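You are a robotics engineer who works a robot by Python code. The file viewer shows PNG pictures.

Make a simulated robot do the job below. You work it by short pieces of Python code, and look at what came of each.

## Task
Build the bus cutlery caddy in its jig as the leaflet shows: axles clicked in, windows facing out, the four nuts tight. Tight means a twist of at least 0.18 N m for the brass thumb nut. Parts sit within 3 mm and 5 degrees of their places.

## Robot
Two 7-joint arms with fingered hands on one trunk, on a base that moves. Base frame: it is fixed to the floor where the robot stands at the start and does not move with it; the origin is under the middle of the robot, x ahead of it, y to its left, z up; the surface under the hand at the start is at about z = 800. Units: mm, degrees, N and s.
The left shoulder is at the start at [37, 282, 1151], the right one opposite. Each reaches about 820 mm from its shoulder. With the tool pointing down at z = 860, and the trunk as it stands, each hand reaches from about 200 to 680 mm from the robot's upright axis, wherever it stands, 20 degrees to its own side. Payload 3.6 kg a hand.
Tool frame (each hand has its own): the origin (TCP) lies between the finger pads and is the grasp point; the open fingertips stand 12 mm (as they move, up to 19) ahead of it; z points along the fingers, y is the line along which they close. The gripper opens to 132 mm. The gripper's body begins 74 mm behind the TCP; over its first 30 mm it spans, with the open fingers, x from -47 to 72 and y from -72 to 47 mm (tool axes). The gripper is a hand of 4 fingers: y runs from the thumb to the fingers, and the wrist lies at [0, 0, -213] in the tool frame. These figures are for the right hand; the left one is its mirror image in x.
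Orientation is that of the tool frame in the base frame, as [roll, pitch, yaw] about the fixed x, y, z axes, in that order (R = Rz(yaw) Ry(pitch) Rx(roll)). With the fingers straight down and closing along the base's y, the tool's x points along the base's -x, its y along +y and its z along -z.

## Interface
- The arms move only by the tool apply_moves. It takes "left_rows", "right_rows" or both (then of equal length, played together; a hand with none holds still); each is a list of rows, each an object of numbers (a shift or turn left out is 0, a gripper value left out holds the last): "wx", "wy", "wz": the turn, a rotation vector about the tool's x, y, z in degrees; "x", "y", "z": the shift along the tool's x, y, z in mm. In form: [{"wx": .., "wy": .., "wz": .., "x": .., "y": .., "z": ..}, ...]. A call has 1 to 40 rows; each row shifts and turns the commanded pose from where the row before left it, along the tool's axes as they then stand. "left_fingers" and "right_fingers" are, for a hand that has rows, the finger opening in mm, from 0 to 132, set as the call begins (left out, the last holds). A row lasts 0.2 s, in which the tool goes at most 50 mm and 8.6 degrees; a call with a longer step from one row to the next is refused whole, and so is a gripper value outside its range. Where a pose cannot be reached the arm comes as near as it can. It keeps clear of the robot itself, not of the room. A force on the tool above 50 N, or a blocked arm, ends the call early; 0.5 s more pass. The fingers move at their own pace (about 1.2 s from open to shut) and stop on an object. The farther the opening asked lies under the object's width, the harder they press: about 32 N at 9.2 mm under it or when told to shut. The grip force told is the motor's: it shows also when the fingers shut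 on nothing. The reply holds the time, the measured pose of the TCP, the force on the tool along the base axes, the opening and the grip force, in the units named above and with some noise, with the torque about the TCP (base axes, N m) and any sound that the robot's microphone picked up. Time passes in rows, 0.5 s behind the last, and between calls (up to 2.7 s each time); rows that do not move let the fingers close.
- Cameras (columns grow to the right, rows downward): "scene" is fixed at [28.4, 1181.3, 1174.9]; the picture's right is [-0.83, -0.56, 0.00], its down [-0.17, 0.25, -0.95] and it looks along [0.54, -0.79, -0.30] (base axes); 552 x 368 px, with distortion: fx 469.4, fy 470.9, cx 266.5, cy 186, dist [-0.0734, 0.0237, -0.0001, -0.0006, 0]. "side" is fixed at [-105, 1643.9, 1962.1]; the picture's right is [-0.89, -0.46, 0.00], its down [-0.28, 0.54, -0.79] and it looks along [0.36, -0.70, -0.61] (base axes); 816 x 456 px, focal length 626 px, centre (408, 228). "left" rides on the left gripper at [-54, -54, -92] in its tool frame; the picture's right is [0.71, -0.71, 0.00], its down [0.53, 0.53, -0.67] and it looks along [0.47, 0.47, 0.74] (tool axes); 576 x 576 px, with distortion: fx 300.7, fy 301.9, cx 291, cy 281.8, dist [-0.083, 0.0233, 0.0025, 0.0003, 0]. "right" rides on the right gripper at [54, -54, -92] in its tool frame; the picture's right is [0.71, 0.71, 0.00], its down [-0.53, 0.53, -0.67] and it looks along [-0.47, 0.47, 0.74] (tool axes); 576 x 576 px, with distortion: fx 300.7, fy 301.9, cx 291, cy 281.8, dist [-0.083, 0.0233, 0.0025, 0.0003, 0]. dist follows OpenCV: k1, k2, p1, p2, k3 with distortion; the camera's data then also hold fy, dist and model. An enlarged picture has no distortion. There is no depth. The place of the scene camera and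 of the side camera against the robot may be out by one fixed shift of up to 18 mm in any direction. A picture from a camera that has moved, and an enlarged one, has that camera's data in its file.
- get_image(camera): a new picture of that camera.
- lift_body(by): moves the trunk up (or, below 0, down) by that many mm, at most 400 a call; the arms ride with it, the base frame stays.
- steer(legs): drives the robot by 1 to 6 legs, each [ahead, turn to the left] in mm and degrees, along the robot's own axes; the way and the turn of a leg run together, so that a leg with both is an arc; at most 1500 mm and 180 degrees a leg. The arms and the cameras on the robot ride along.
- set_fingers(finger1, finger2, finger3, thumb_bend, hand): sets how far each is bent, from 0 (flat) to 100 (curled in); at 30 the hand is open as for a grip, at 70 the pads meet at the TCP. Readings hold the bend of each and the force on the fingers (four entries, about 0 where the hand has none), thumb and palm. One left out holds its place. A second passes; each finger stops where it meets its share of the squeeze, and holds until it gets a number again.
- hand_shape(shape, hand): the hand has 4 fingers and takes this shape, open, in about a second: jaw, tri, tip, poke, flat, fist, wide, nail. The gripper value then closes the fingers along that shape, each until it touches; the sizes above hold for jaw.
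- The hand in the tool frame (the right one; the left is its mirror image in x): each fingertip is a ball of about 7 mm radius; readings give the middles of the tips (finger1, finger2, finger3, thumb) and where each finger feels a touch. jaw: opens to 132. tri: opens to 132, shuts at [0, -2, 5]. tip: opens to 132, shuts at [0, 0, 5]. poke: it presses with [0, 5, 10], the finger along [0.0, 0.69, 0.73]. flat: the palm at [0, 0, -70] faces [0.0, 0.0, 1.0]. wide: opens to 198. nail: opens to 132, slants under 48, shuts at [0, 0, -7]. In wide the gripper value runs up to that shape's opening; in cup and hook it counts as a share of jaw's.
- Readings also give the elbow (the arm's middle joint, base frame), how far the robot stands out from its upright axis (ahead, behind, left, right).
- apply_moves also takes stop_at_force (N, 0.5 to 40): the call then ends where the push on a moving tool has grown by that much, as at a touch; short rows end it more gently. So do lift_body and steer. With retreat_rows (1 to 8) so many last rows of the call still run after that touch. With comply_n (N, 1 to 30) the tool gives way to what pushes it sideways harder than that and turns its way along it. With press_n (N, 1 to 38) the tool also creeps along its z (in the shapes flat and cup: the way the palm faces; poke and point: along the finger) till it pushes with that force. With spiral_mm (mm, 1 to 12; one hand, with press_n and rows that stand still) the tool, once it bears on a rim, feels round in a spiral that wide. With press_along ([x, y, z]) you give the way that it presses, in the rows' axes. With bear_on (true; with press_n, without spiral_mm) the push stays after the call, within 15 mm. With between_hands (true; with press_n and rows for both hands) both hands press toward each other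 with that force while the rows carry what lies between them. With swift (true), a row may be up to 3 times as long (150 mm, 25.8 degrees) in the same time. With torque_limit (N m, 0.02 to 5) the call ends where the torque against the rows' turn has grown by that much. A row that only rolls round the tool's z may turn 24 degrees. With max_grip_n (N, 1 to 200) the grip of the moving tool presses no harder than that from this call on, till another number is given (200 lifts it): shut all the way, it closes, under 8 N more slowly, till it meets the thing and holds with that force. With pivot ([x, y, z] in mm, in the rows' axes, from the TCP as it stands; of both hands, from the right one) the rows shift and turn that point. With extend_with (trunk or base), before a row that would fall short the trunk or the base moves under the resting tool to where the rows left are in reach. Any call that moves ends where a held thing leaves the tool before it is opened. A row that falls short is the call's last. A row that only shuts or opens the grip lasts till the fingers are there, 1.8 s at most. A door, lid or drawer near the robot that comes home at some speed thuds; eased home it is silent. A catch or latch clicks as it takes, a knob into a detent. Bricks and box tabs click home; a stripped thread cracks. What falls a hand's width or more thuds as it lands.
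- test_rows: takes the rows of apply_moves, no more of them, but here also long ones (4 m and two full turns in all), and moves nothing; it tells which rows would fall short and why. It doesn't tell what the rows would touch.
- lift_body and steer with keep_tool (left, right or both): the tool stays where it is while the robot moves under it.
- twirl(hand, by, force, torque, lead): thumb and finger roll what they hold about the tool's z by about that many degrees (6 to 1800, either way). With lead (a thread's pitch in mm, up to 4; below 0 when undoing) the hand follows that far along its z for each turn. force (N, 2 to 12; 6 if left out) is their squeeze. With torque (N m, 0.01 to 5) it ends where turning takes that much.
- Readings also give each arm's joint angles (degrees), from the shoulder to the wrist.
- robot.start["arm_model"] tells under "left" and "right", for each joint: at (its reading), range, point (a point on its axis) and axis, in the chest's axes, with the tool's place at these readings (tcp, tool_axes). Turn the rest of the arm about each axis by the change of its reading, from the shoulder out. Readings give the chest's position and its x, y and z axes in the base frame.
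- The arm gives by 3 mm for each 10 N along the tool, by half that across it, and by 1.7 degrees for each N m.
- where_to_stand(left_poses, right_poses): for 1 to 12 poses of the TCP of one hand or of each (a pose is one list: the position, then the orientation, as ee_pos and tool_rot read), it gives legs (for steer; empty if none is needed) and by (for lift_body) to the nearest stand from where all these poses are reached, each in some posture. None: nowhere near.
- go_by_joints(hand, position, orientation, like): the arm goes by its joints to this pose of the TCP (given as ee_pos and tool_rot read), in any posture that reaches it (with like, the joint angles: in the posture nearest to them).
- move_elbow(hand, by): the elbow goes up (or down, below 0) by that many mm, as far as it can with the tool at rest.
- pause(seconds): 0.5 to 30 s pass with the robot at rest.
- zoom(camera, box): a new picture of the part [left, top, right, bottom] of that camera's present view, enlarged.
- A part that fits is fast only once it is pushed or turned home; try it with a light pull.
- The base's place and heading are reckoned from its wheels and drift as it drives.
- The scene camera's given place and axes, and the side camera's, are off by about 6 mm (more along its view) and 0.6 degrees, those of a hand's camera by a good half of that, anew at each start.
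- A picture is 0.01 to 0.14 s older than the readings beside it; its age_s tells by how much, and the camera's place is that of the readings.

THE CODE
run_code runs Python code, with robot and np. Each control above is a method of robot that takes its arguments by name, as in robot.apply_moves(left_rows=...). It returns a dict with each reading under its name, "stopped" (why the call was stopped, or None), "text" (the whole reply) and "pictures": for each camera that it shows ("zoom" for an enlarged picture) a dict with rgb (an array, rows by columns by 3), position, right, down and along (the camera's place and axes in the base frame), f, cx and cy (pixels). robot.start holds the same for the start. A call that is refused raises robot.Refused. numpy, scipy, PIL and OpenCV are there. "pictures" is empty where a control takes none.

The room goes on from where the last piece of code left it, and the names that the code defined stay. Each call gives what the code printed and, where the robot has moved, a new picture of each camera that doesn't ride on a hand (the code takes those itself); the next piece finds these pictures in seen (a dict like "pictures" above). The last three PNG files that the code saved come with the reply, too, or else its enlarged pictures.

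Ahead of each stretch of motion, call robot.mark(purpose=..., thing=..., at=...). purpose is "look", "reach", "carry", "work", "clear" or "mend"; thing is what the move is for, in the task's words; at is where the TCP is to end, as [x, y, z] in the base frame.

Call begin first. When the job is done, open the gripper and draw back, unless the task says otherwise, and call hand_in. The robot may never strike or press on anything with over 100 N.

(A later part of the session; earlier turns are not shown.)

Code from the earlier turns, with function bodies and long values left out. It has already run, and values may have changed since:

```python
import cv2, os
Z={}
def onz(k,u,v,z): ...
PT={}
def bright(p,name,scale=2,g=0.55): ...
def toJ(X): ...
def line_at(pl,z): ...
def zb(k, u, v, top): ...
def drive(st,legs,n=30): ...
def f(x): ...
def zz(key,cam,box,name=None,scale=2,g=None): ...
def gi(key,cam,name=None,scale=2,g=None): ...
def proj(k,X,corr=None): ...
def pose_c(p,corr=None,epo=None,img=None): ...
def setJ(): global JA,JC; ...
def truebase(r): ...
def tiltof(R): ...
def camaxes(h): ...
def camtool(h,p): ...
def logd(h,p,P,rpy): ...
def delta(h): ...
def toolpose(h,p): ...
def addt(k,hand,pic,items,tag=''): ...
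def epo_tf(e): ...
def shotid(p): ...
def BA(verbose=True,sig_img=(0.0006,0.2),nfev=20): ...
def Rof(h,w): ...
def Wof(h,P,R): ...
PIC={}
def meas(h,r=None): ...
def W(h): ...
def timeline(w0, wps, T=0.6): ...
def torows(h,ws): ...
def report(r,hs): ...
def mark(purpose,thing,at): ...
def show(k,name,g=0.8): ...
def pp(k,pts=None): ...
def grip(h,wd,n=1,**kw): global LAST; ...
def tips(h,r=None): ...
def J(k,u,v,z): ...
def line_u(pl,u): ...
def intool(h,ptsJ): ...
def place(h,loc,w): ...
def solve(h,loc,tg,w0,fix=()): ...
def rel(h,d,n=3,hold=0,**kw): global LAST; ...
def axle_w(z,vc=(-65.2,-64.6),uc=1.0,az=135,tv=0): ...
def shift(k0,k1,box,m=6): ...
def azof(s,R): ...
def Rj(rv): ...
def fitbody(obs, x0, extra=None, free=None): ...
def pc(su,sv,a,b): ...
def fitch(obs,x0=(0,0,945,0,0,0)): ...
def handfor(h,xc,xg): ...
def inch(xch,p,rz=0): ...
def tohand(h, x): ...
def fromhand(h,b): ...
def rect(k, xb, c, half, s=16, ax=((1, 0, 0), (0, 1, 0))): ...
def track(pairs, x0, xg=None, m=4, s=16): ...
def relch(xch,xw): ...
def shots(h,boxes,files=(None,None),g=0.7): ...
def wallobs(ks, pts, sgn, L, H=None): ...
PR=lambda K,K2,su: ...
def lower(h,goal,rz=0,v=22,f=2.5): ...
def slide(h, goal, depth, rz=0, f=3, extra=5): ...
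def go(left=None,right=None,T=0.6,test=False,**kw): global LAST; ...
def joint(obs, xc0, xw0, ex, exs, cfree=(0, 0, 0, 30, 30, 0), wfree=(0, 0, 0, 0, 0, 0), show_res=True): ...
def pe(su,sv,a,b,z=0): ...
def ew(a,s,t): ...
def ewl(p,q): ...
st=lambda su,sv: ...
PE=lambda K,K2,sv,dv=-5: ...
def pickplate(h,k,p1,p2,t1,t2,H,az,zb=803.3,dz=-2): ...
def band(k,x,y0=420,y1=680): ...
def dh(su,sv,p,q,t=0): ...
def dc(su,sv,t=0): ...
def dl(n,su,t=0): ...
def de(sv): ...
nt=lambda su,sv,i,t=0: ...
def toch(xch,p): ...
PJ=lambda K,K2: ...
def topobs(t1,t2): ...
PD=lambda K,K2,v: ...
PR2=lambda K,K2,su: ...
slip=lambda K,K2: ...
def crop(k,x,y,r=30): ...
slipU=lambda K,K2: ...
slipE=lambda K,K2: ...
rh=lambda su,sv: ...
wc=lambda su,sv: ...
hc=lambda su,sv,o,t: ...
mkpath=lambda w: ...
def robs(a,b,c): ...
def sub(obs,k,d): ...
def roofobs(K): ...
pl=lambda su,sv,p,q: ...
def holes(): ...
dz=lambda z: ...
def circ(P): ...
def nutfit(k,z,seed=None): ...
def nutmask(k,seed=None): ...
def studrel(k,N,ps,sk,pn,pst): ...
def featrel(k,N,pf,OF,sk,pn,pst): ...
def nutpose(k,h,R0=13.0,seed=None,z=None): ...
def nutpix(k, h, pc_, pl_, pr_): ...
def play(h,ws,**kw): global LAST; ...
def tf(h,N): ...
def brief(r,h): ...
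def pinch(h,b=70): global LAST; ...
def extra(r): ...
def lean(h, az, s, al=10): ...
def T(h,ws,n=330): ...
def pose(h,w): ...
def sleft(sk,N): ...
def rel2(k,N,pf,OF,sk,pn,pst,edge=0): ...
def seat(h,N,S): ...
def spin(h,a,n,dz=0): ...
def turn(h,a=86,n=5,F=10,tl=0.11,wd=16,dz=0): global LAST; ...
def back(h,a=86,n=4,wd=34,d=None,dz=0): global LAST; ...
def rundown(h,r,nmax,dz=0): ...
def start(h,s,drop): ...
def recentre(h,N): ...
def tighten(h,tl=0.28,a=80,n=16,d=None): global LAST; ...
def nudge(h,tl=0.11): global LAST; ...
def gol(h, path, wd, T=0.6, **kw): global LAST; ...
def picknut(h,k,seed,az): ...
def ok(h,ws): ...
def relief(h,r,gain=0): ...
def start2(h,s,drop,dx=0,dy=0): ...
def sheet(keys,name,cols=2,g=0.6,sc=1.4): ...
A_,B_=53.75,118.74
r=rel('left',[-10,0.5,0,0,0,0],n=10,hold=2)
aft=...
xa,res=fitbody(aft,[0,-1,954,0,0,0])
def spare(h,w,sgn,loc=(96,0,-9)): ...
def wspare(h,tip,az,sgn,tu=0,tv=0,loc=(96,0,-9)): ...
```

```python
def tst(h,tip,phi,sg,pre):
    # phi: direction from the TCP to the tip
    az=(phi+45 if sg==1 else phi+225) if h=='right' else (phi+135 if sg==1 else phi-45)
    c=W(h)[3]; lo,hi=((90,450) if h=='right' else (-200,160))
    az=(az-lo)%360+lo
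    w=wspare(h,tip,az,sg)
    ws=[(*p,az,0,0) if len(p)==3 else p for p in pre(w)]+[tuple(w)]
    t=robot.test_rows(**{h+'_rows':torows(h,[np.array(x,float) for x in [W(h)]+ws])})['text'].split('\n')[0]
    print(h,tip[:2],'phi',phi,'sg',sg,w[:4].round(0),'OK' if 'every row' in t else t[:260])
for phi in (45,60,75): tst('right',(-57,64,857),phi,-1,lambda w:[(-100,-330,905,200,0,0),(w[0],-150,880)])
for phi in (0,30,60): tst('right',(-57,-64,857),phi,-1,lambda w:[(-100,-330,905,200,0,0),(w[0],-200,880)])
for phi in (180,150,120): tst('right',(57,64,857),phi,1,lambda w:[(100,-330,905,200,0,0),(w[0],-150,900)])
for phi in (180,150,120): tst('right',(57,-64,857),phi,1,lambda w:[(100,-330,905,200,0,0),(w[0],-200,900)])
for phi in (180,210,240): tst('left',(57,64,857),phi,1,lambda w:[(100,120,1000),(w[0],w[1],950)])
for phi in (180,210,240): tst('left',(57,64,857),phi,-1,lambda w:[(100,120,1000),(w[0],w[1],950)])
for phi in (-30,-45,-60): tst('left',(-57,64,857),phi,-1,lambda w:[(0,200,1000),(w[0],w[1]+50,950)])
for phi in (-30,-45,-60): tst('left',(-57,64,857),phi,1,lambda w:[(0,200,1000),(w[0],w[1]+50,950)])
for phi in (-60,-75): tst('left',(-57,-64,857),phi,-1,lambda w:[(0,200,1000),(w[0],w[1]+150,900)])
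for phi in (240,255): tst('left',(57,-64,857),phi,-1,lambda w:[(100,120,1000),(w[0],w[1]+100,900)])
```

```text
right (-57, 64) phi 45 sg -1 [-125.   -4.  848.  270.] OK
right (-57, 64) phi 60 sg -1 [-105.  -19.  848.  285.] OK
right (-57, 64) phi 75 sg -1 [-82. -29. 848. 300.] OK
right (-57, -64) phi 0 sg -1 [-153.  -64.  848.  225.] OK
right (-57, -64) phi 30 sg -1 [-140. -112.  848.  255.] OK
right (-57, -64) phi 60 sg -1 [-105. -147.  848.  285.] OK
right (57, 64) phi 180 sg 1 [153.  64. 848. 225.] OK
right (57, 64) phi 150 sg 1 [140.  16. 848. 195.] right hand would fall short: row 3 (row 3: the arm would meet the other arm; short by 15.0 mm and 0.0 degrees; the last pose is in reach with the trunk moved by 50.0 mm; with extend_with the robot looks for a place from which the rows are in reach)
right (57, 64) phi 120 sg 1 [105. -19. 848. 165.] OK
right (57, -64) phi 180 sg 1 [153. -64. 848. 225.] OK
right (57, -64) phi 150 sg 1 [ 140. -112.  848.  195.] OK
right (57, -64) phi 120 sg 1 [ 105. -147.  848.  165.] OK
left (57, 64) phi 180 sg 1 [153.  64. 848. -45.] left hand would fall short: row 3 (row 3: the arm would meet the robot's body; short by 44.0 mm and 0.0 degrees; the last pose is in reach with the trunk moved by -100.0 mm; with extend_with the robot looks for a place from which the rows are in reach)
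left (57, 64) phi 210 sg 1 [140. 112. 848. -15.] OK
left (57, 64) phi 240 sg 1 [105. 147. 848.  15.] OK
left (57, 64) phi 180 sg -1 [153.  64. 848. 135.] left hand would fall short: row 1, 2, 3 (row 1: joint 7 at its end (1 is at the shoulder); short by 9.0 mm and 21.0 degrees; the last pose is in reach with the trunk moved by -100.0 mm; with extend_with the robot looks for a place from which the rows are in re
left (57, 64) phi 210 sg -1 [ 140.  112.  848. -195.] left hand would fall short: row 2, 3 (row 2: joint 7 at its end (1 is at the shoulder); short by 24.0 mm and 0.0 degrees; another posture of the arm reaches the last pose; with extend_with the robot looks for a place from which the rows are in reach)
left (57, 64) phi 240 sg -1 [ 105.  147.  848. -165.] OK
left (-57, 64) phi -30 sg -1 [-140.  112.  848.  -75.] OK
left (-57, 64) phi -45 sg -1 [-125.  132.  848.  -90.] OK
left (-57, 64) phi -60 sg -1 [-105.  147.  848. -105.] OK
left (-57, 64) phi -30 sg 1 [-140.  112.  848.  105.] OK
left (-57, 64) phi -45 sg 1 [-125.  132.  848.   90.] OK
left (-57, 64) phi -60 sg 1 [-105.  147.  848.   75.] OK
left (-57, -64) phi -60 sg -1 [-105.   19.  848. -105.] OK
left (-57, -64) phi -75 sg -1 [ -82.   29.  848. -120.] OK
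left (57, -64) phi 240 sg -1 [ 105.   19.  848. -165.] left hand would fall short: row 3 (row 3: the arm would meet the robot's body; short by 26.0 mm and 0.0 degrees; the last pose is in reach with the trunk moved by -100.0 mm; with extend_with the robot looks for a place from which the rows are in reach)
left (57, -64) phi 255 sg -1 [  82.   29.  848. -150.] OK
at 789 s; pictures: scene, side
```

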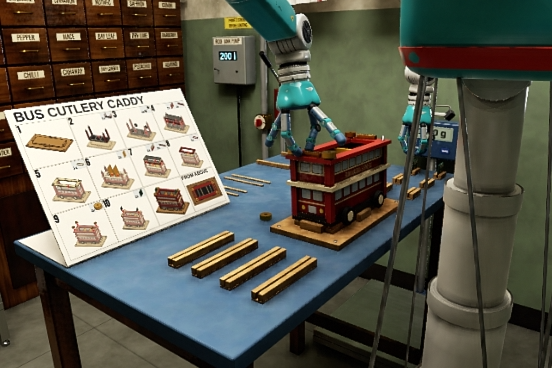

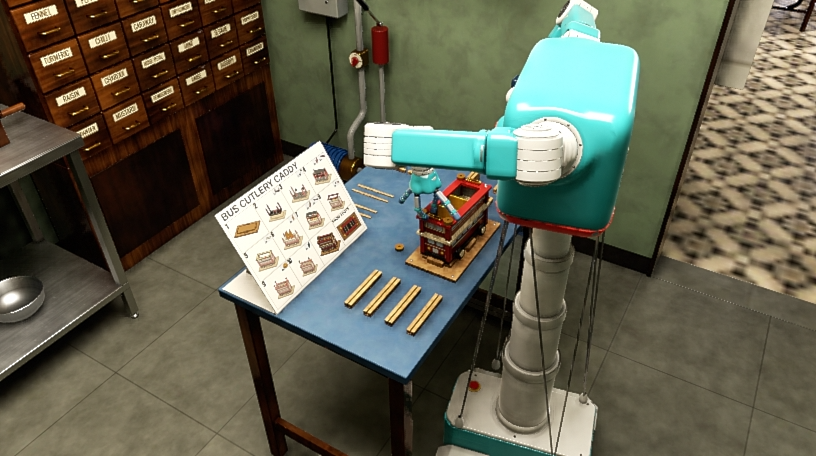

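```python
wp=wspare('right',(-68,-104.5,848),255,-1); print(wp)
mark('mend','bus back down into its jig',wp)
r=robot.hand_shape(shape='tip',hand='right'); LAST=r; report(r,['right'])
wl=W('left')
r=go(right=[((-20,-400,888,195,0,0),120),((-90,-300,885,225,0,0),160),((-165,-175,858,252,0,0),150),(tuple(wp),70)],left=[((wl[0]+9.3,wl[1]+0.5,wl[2]-0.3,*wl[3:]),8)],right_fingers=30)
tips('right',r); tips('left',r)
show(PIC['right'],'a.png',0.6); zz('m13','scene',[345,170,425,235],'b.png',g=0.6)
```

```text
[-151.14 -152.5   839.    255.      0.      0.  ]
t 789.5 stopped None
right W[   4.68 -426.11  871.84  180.29   -0.22   -0.13] err[ 0.28  1.89 -3.16  0.29 -0.22 -0.13] F[1.07 0.57 1.  ] M[ 0.   -0.01  0.03] w 131.3 g 0.1 q[ 16  92 -76 112  58 -34   9]
t 793.2 stopped None
left W[ 38.91 106.3  970.39 -54.38   9.71  -1.82] err[-0.54  2.87 -0.47  0.04 -0.   -0.03] F[-1.38 -0.29  0.1 ] M[ 0.   -0.01  0.  ] w 14.1 g 0.0 q[ 83  14 -99  87 -87  68 -24]
right W[-150.86 -153.17  839.95  255.39   -0.02    0.07] err[ 0.28 -0.67  0.95  0.39 -0.02  0.07] F[ 0.04 -0.6   0.2 ] M[-0.01  0.02 -0.01] w 29.4 g 0.0 q[ 16  48 -91 129  15 -81 -15]
left joints allow a turn about the tool's z of: [140.0, -200.0]
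right joints allow a turn about the tool's z of: [240.0, -220.0]
tips [[92.9, -0.1, -6.2], [-0.2, 21.5, 4.6], [-95.9, -0.4, -9.9], [-0.8, -21.9, 5.1]] forces [0.0, 0.1, 0.0, 0.0, 0.0, 0.0] bend [8.0, 61.0, 5.0, 61.0] {}
tips [[-96.1, 0.2, -10.1], [-0.6, 13.8, 4.8], [96.5, 0.3, -9.3], [0.9, -14.9, 4.7]] forces [0.0, 0.6, 0.0, 0.1, 0.1, 0.0] bend [5.0, 66.0, 6.0, 65.0] {'left_touch': [None, [-5.2, 11.9, 5.1], None, None]}
at 793 s; pictures: scene, side, a.png, b.png
```

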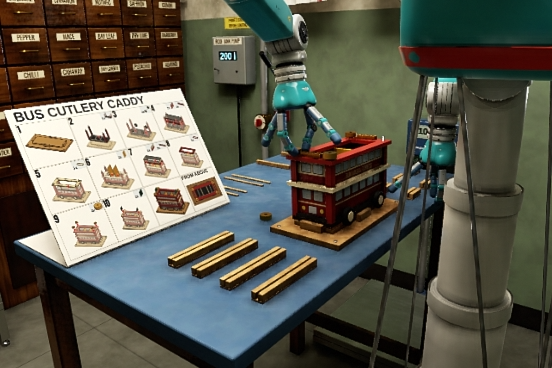

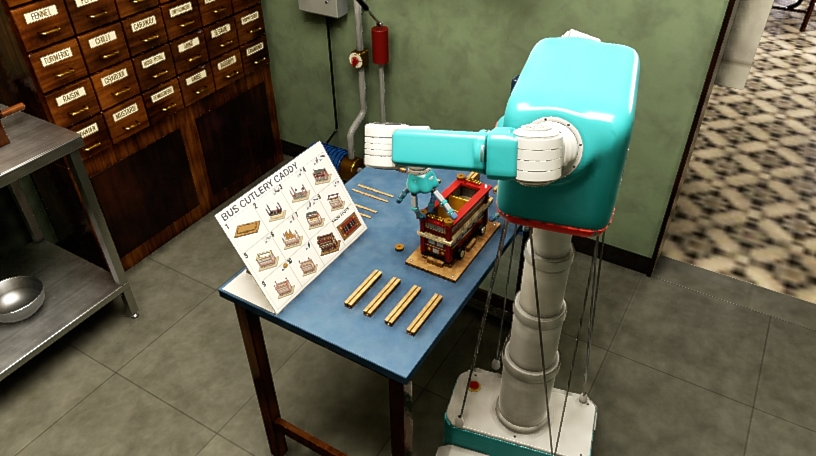

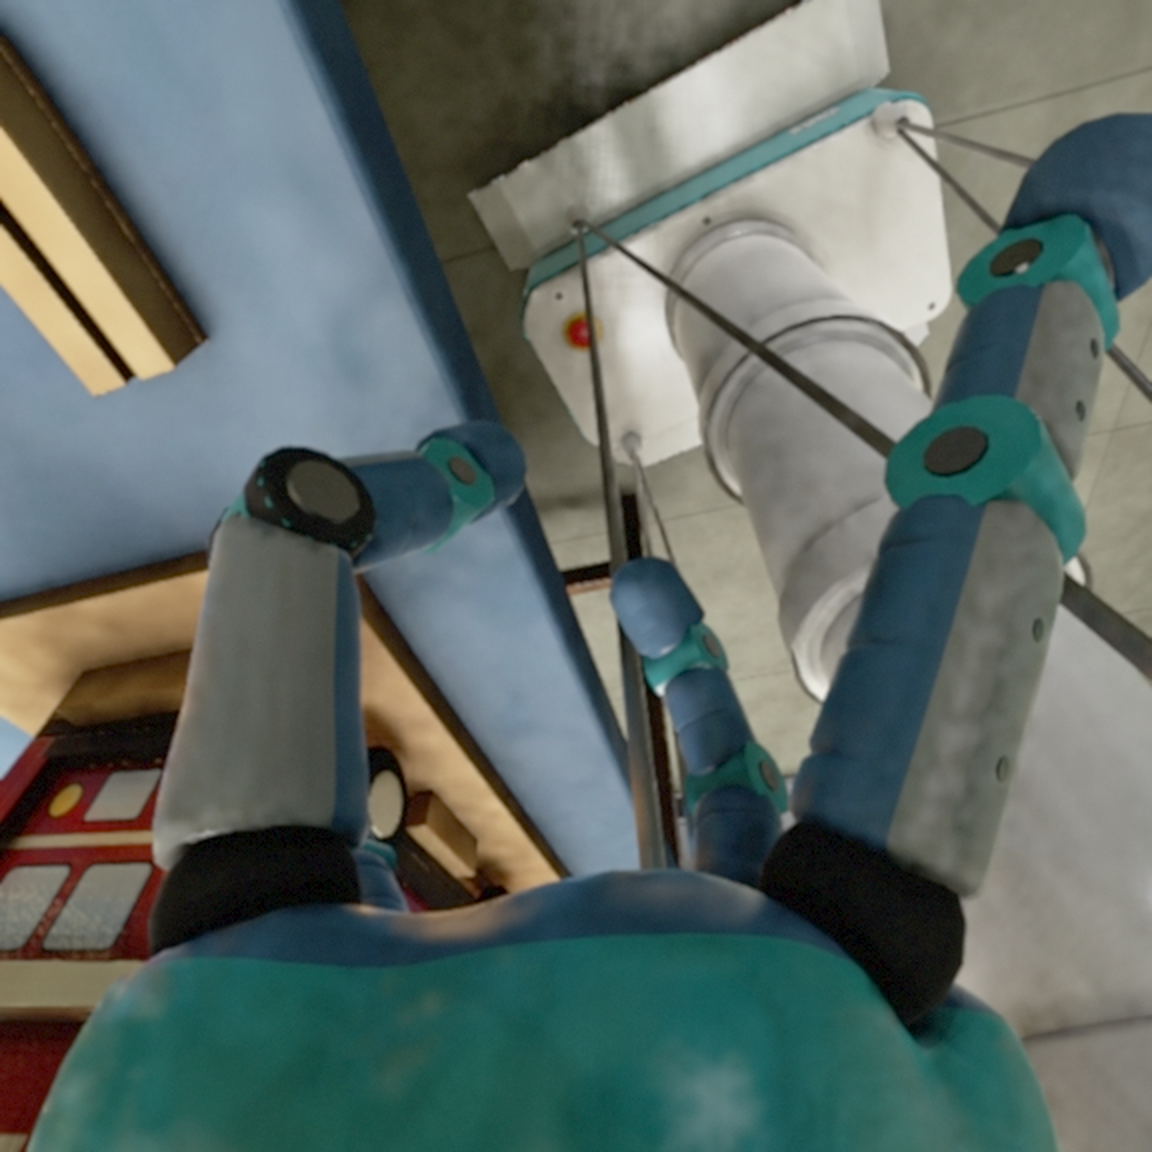

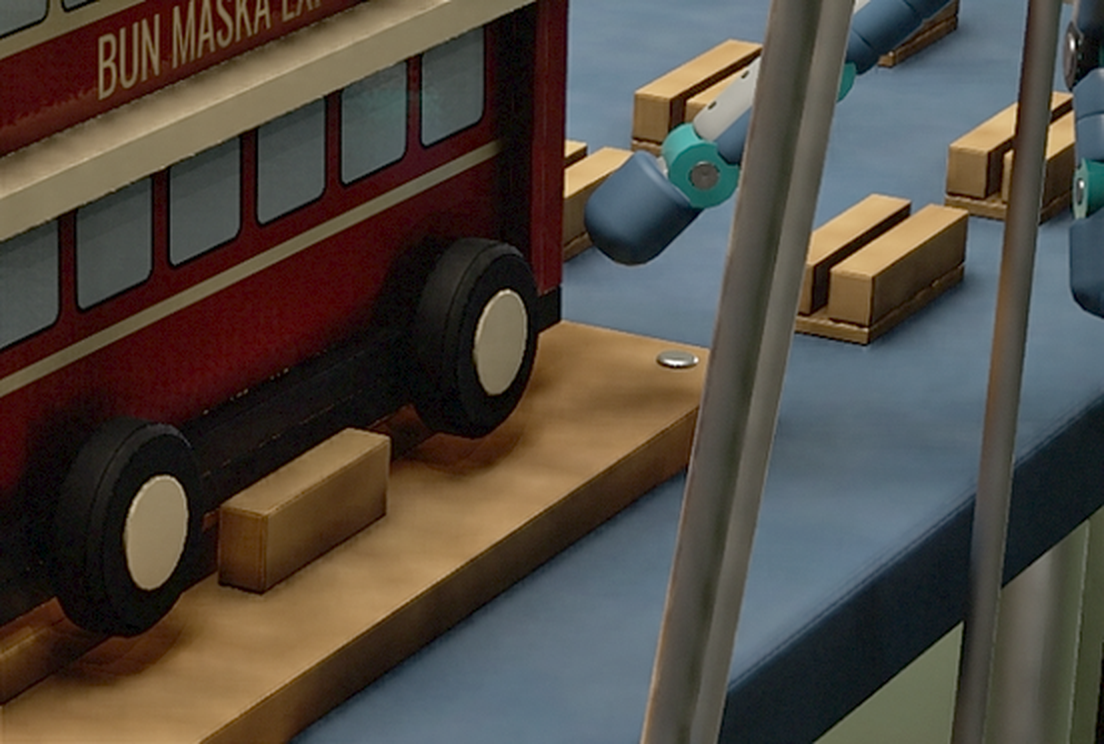

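```python
zz('m14','scene',[280,160,400,245],None,g=0.6)
print(spare('right',W('right'),-1,(95.9,-0.4,-9.9)))
r=rel('right',[10.3,0,0,0,0,0],n=8,hold=2,stop_at_force=5); tips('right',r); tips('left',r)
zz('m15','scene',[280,160,400,245],'b.png',g=0.6)
for n,b in dict(frontpost=(100,230,230,330),rearpost=(440,120,490,200),frontdeck=(30,50,120,110)).items(): print(n,shift('m14','m15',b,m=12))
```

```text
[ -67.93 -104.99  849.83]
t 795.7 stopped None
right W[-141.86 -154.1   838.01  255.45   -0.14   -0.1 ] err[-1.3  -0.94 -1.94  0.07 -0.12 -0.17] F[-3.1  1.5  0.4] M[ 0.02 -0.12  0.18] w 29.4 g 0.0 q[ 17  49 -90 129  16 -80 -16]
right joints allow a turn about the tool's z of: [240.0, -220.0]
tips [[92.9, -0.1, -6.2], [-0.2, 21.5, 4.6], [-95.3, -0.2, -9.1], [-0.8, -21.9, 5.1]] forces [0.0, 0.1, 2.5, 0.0, 0.0, 0.0] bend [8.0, 61.0, 6.0, 61.0] {'right_touch': [None, None, [-102.6, -3.1, -7.1], None]}
tips [[-96.1, 0.2, -10.1], [-0.6, 13.8, 4.8], [96.5, 0.3, -9.3], [0.9, -14.9, 4.7]] forces [0.0, 0.4, 0.0, 0.0, 0.3, 0.1] bend [5.0, 66.0, 6.0, 65.0] {'left_touch': [None, [-5.0, 11.0, 4.3], None, None]}
frontpost [0. 0. 1.]
rearpost [-0.12  0.38  0.97]
frontdeck [ 0.38 -0.12  1.  ]
at 796 s; pictures: scene, side, b.png
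```

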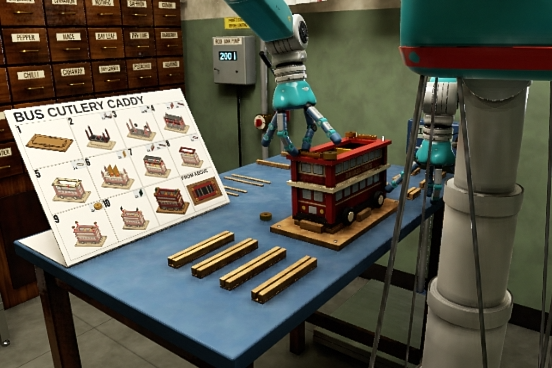

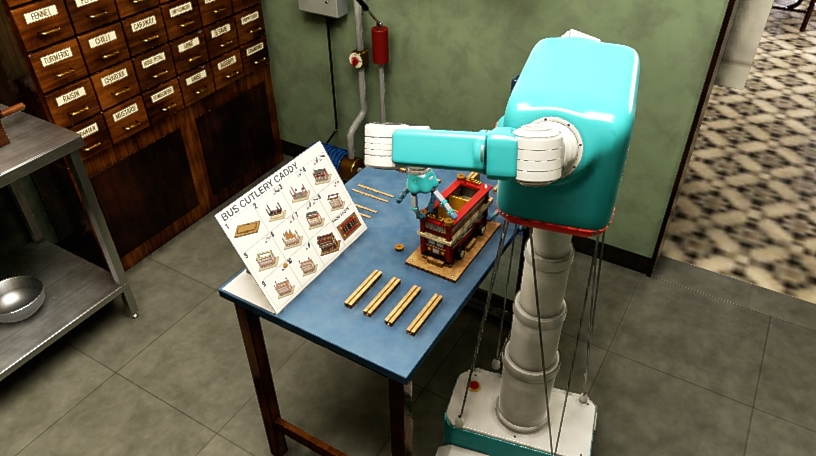

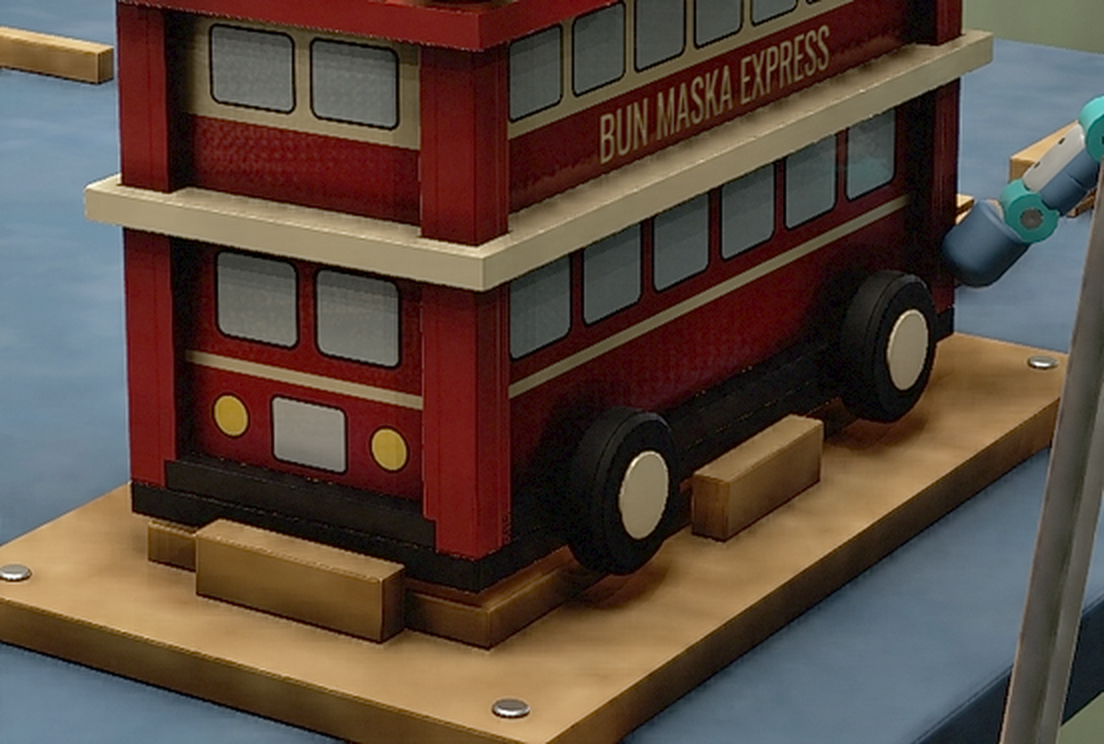

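```python
r=rel('right',[3,0,0,0,0,0],n=4,hold=2,stop_at_force=5); tips('right',r); tips('left',r)
zz('m16','scene',[280,160,400,245],'b.png',g=0.6)
for n,b in dict(frontpost=(100,230,230,290),rearpost=(440,150,478,200),frontdeck=(30,80,120,120),reardeck=(450,10,500,40)).items(): print(n,shift('m14','m16',b,m=14))
```

```text
t 797.4 stopped None
right W[-140.35 -154.32  839.07  255.59   -0.18   -0.06] err[-1.49 -0.21  1.06  0.14 -0.04  0.04] F[-4.87  0.89  1.8 ] M[ 0.   -0.16  0.28] w 29.6 g 0.0 q[ 17  49 -90 129  16 -80 -16]
right joints allow a turn about the tool's z of: [240.0, -220.0]
tips [[92.9, -0.1, -6.2], [-0.2, 21.5, 4.6], [-95.3, -0.2, -9.1], [-0.8, -21.9, 5.1]] forces [0.0, 0.0, 4.6, 0.0, 0.0, 0.0] bend [8.0, 61.0, 8.0, 61.0] {'right_touch': [None, None, [-101.8, -3.6, -5.9], None]}
tips [[-96.1, 0.2, -10.1], [-0.6, 13.8, 4.8], [96.5, 0.3, -9.3], [0.9, -14.9, 4.7]] forces [0.0, 1.2, 0.0, 0.0, 0.2, 0.0] bend [5.0, 65.0, 6.0, 65.0] {'left_touch': [None, [-3.9, 11.3, 5.3], None, [-2.8, -8.7, 4.2]]}
frontpost [0.75 0.38 0.99]
rearpost [-1.    1.12  0.98]
frontdeck [1.62 0.75 1.  ]
reardeck [-0.38  1.5   0.99]
at 797 s; pictures: scene, side, b.png
```

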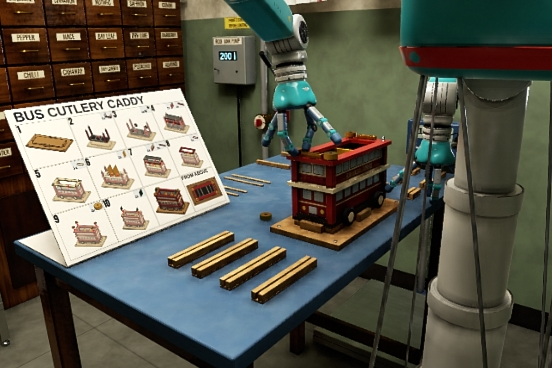

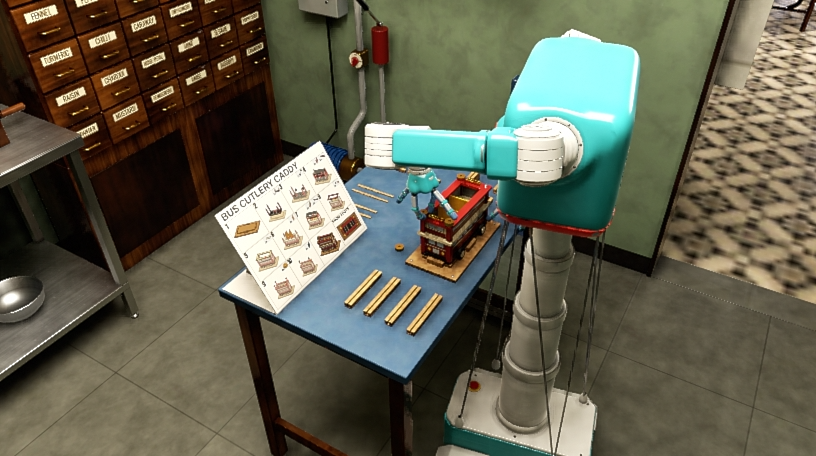

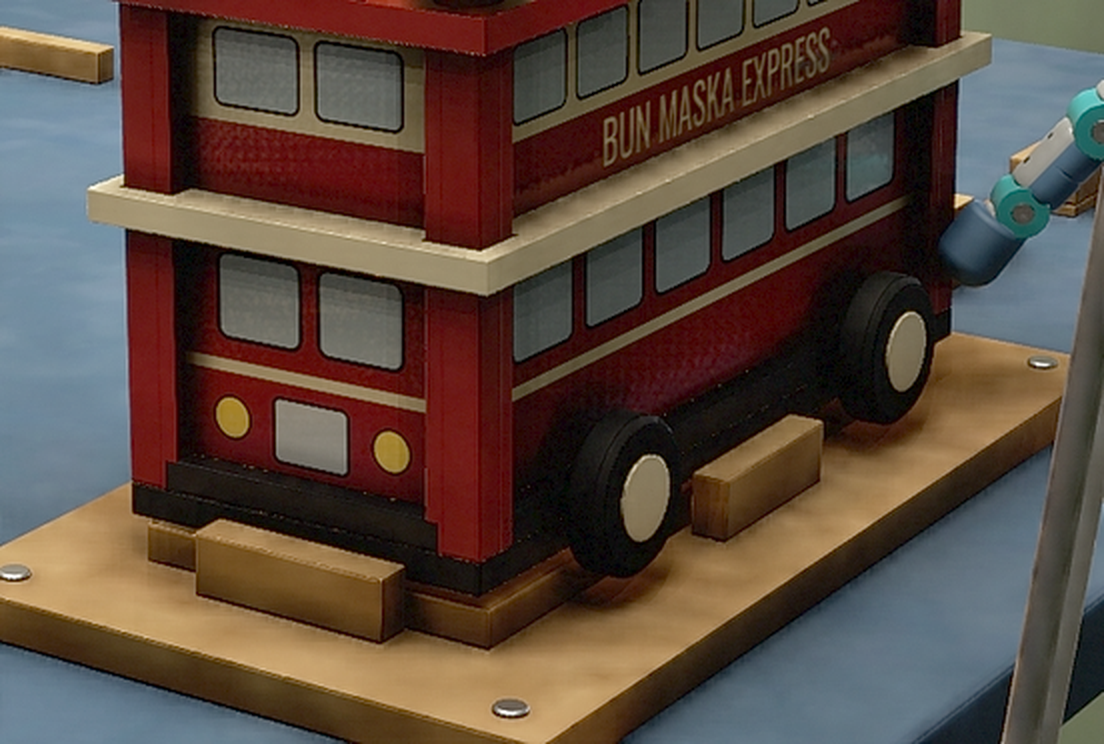

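```python
wl=W('left'); wr=W('right')
r=go(left=[((wl[0]-10,wl[1],*wl[2:]),6)],right=[((wr[0]-2,*wr[1:]),1.2)],T=0.3); tips('left',r); tips('right',r)
zz('m17','scene',[280,160,400,245],'b.png',g=0.6); zz('m18','scene',[270,110,410,255],'a.png',g=0.7); zz('m19','side',[395,165,515,285],'c.png',g=0.7)
```

```text
t 799.8 stopped None
left W[ 31.1  104.16 970.75 -54.49   9.67  -1.82] err[ 2.19 -2.14  0.36 -0.1  -0.04  0.  ] F[ 0.03 -0.5   0.1 ] M[ 0.01  0.   -0.02] w 14.7 g 0.1 q[ 83  14 -99  89 -88  68 -22]
right W[-141.83 -153.58  837.82  255.43    0.38    0.22] err[ 0.52  0.73 -1.25 -0.16  0.56  0.28] F[-3.64 -1.04 -1.9 ] M[-0.05  0.09  0.15] w 29.6 g 0.2 q[ 17  49 -90 129  17 -80 -16]
left joints allow a turn about the tool's z of: [150.0, -190.0]
right joints allow a turn about the tool's z of: [240.0, -220.0]
tips [[-96.1, 0.2, -10.1], [-0.1, 13.0, 4.8], [96.5, 0.3, -9.3], [0.9, -14.9, 4.7]] forces [0.1, 0.0, 0.0, 0.0, 0.0, 0.1] bend [5.0, 67.0, 6.0, 65.0] {}
tips [[92.9, -0.1, -6.2], [-0.2, 21.5, 4.6], [-95.2, 0.3, -9.5], [-0.8, -21.9, 5.1]] forces [0.0, 0.1, 3.9, 0.0, 0.0, 0.1] bend [8.0, 61.0, 5.0, 61.0] {'right_touch': [None, None, [-104.1, -3.9, -7.8], None]}
at 800 s; pictures: scene, side, b.png, a.png, c.png
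```

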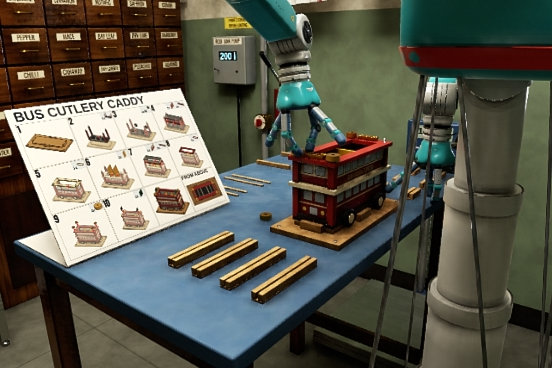

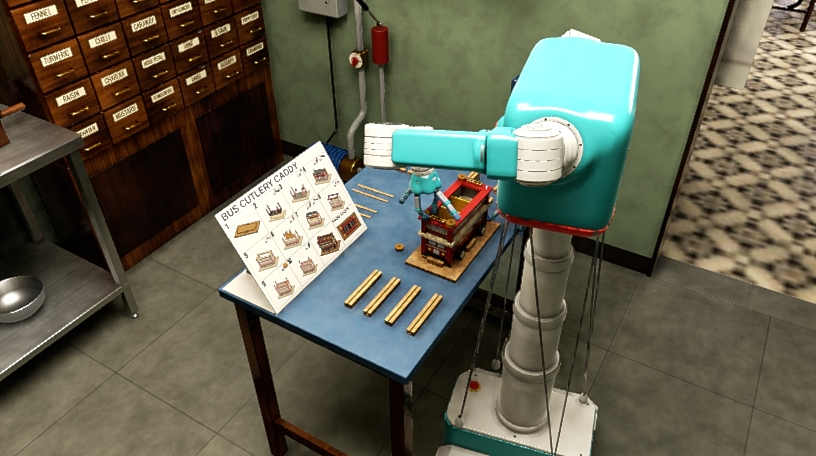

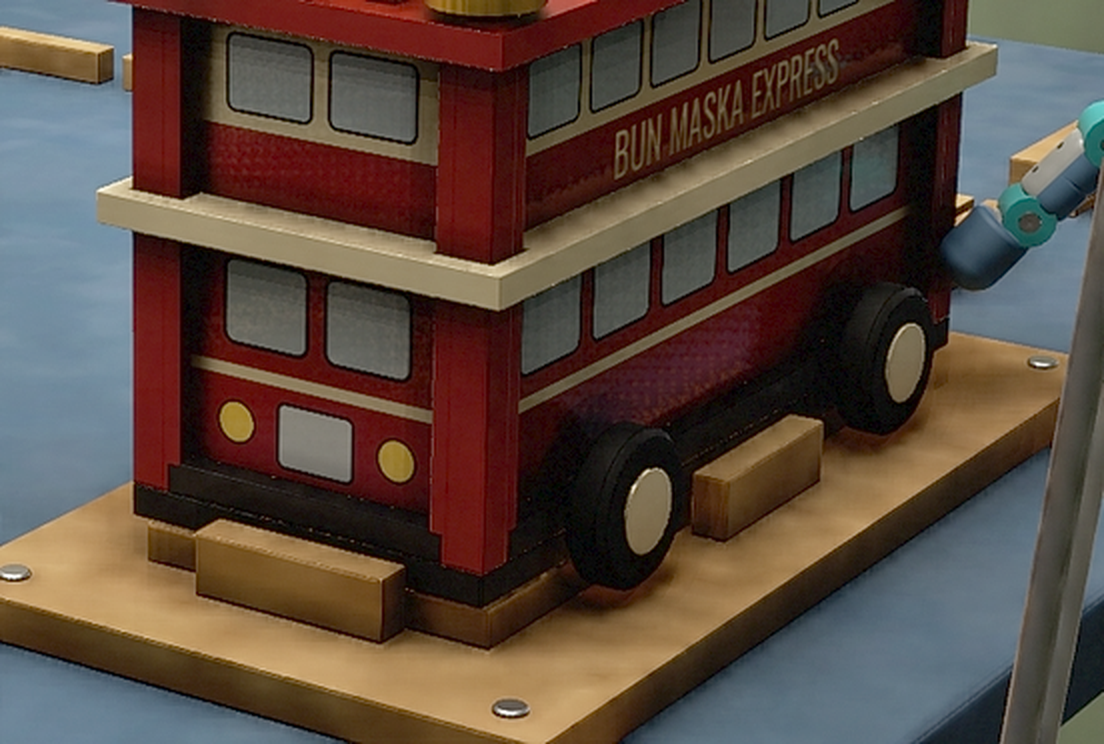

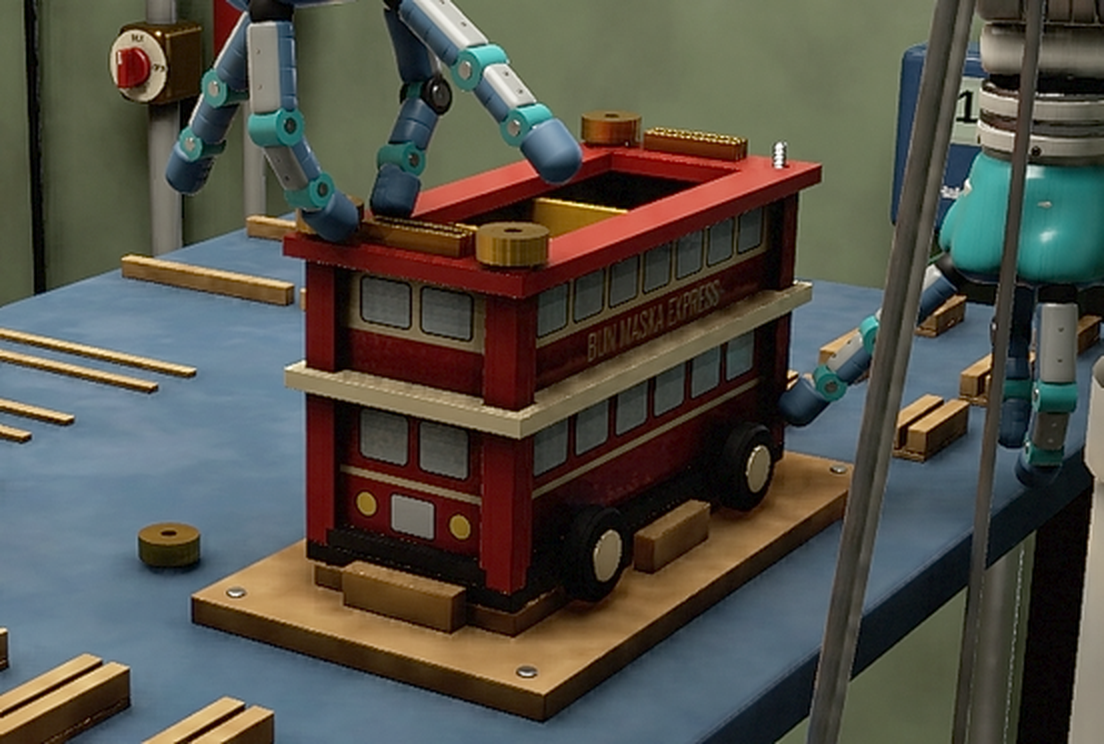

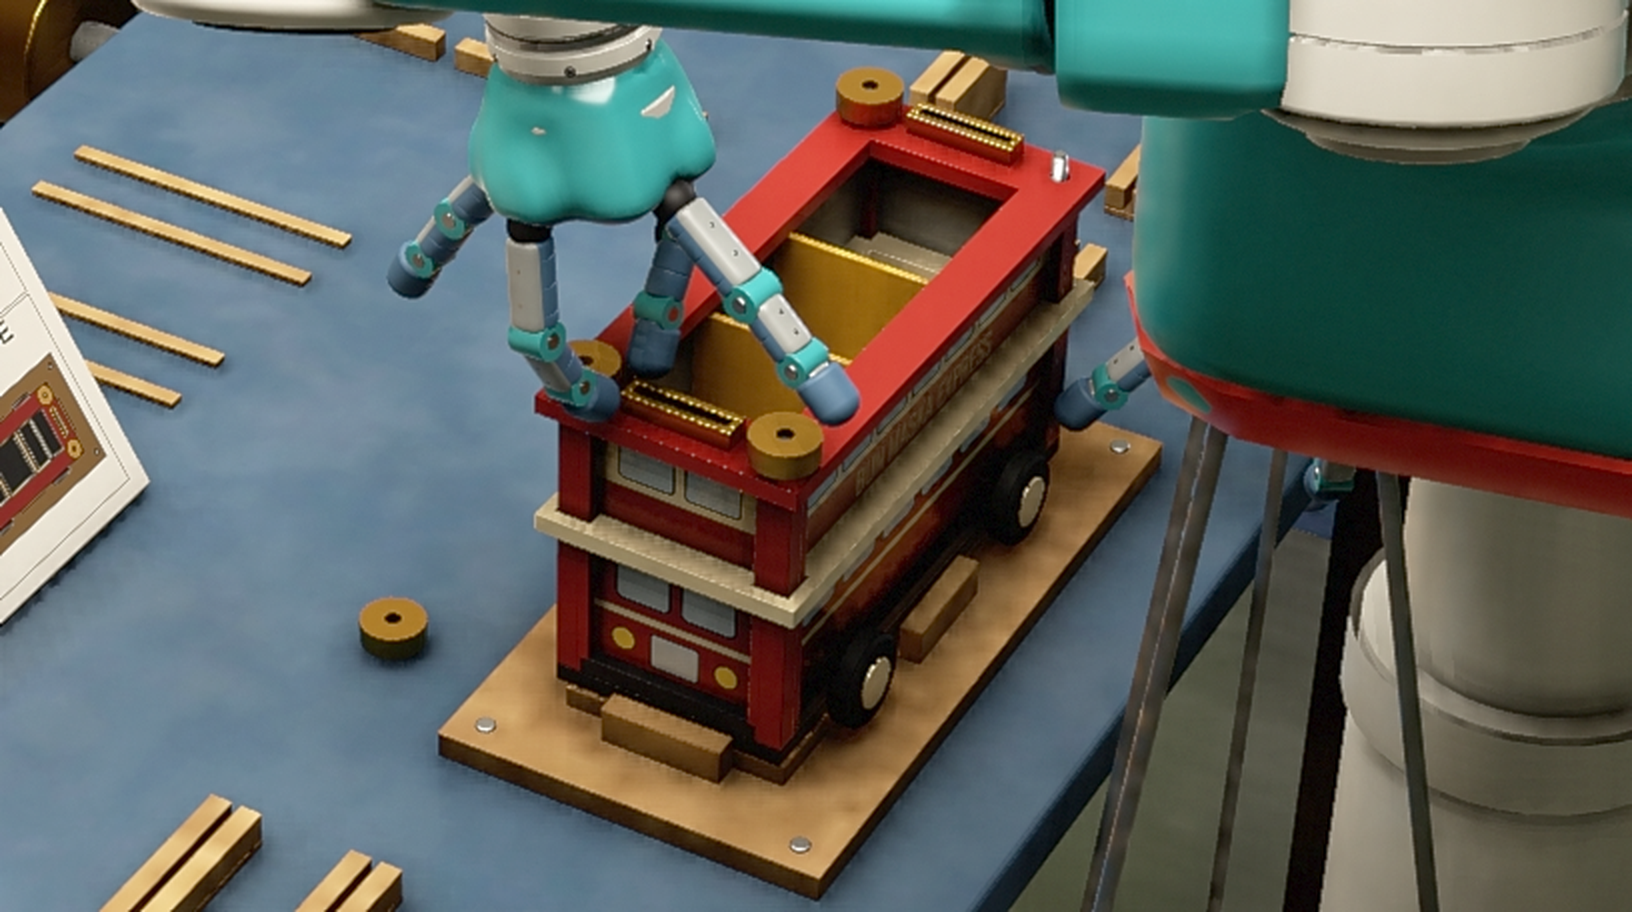

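```python
aft=[('m18',(284,238),(A_,B_,0)),('m18',(522,277),(-A_,B_,0)),('m18',(821,165),(-A_,-B_,0)),('m18',(780,143),(-40.88,-105.93,10.4)),('m18',(611,116),(40.88,-105.93,13)),('m18',(512,231),(-40.88,105.93,13)),
('m19',(869,85),(40.88,-105.93,13)),('m19',(785,433),(-40.88,105.93,13)),('m19',(589,359),(40.88,105.93,13)),('m19',(1060,154),(-40.88,-105.93,10.4)),('m19',(534,396),(A_,B_,0)),('m19',(803,491),(-A_,B_,0)),('m19',(1106,172),(-A_,-B_,0))]
xa,res=fitbody(aft,[0,-1,954,0,0,0]); print('now',xa.round(2),res.round(1).ravel())
zz('m20','scene',[290,180,382,241],'a.png',g=0.55); bright(Z['h39'],'b.png',2,0.55); bright(Z['h47'],'c.png',2,0.55)
```

```text
now [  1.05  -1.76 952.7    0.1    0.15  -1.77] [ 0.5 -1.4  2.   0.1 -1.1  0.5 -0.1  0.1  0.9  1.2  1.3 -1.   2.   0.7  1.  -0.3 -3.   0.8  0.4 -0.7  2.4 -0.1 -4.2  2.1 -2.  -1.9]
at 800 s; pictures: a.png, b.png, c.png
```

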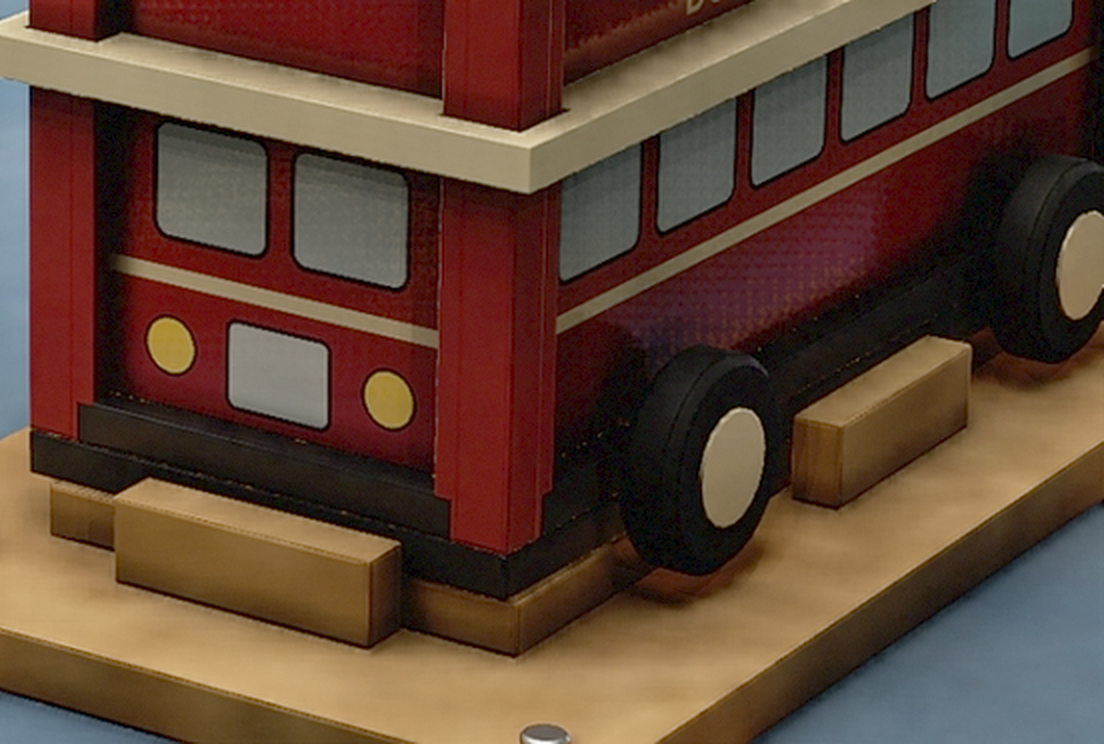

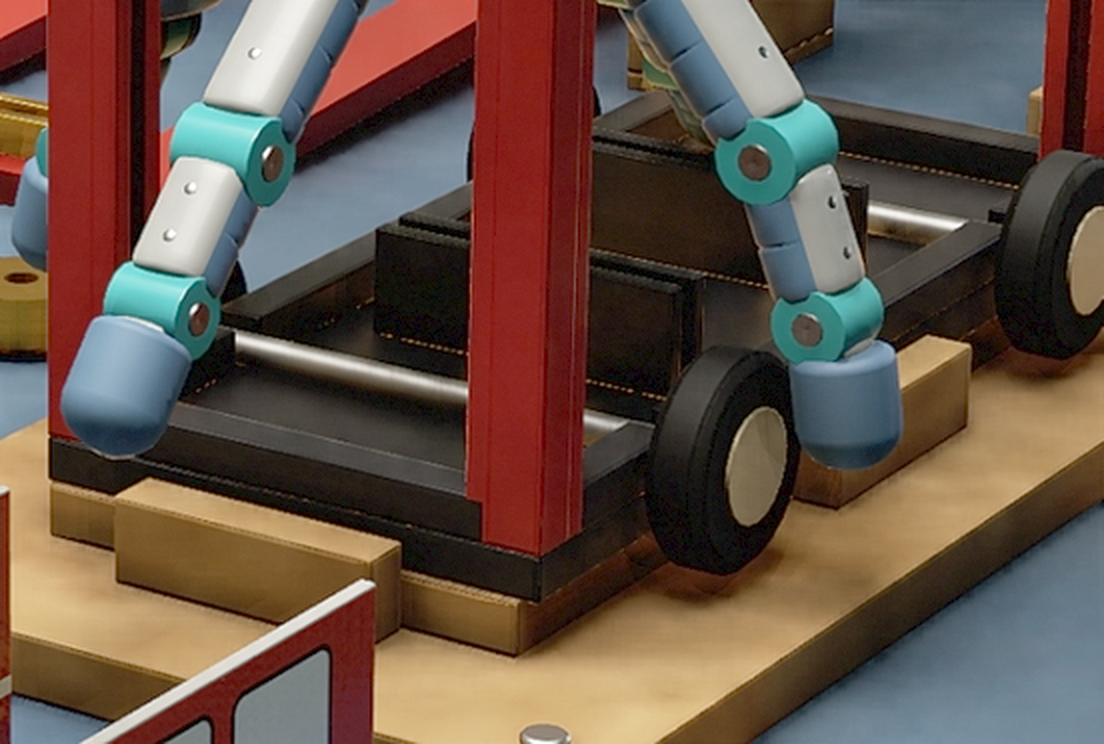

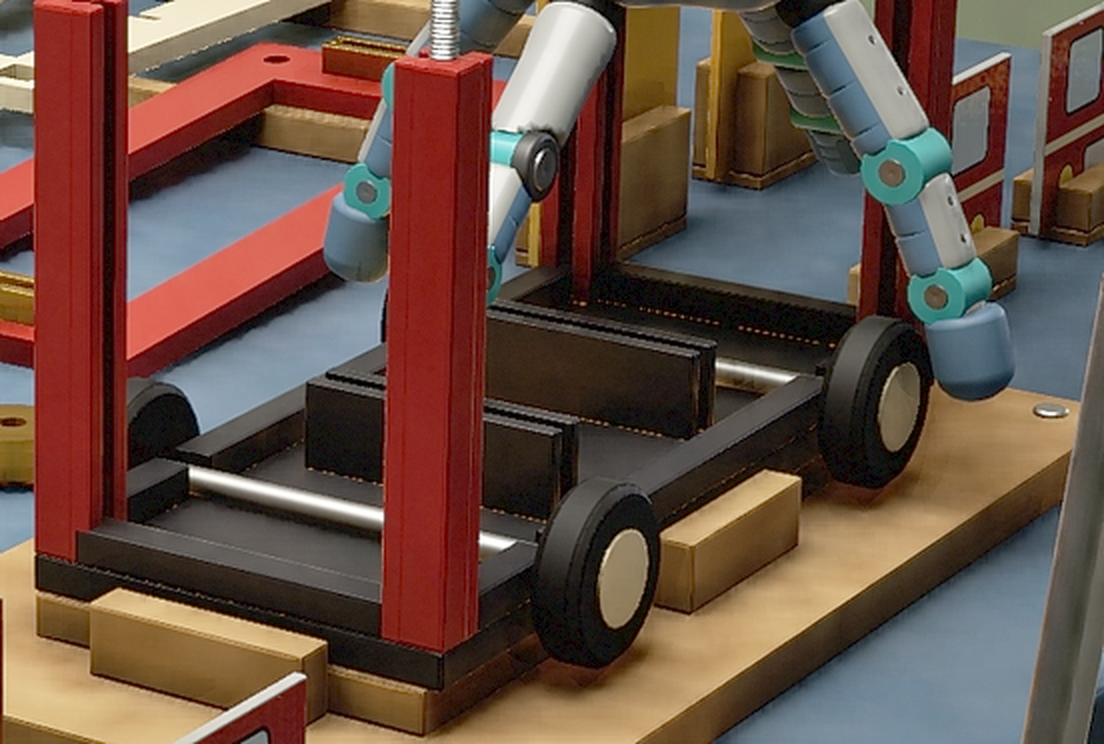

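```python
def hubc(k,seed,rad=40):
    im=Z[k]['rgb'].astype(float); g=im.mean(2); x,y=int(seed[0]//2),int(seed[1]//2)
    hi=np.median(g[y-2:y+3,x-2:x+3]); up=8
    x0,y0=max(0,x-rad),max(0,y-rad); sub_=cv2.resize(g[y0:y+rad,x0:x+rad],None,fx=up,fy=up,interpolation=cv2.INTER_CUBIC)
    m=(sub_>0.5*hi).astype(np.uint8); n,lab=cv2.connectedComponents(m); m=lab==lab[(y-y0)*up,(x-x0)*up]
    yy,xx=np.nonzero(m); return np.array([(xx.mean()+0.5)/up+x0,(yy.mean()+0.5)/up+y0])*2-0.5,round(m.sum()/up**2,1)
zz('m21','scene',[300,160,392,235],'a.png',g=0.55)
print(hubc('h47',(622,575)),hubc('h47',(898,405)))
sheet(['h48','h49','h50','h51','h52','h53'],'b.png')
```

```text
(array([622.64, 576.77]), np.float64(922.7)) (array([898.74, 406.52]), np.float64(659.3))
at 800 s; pictures: a.png, b.png
```

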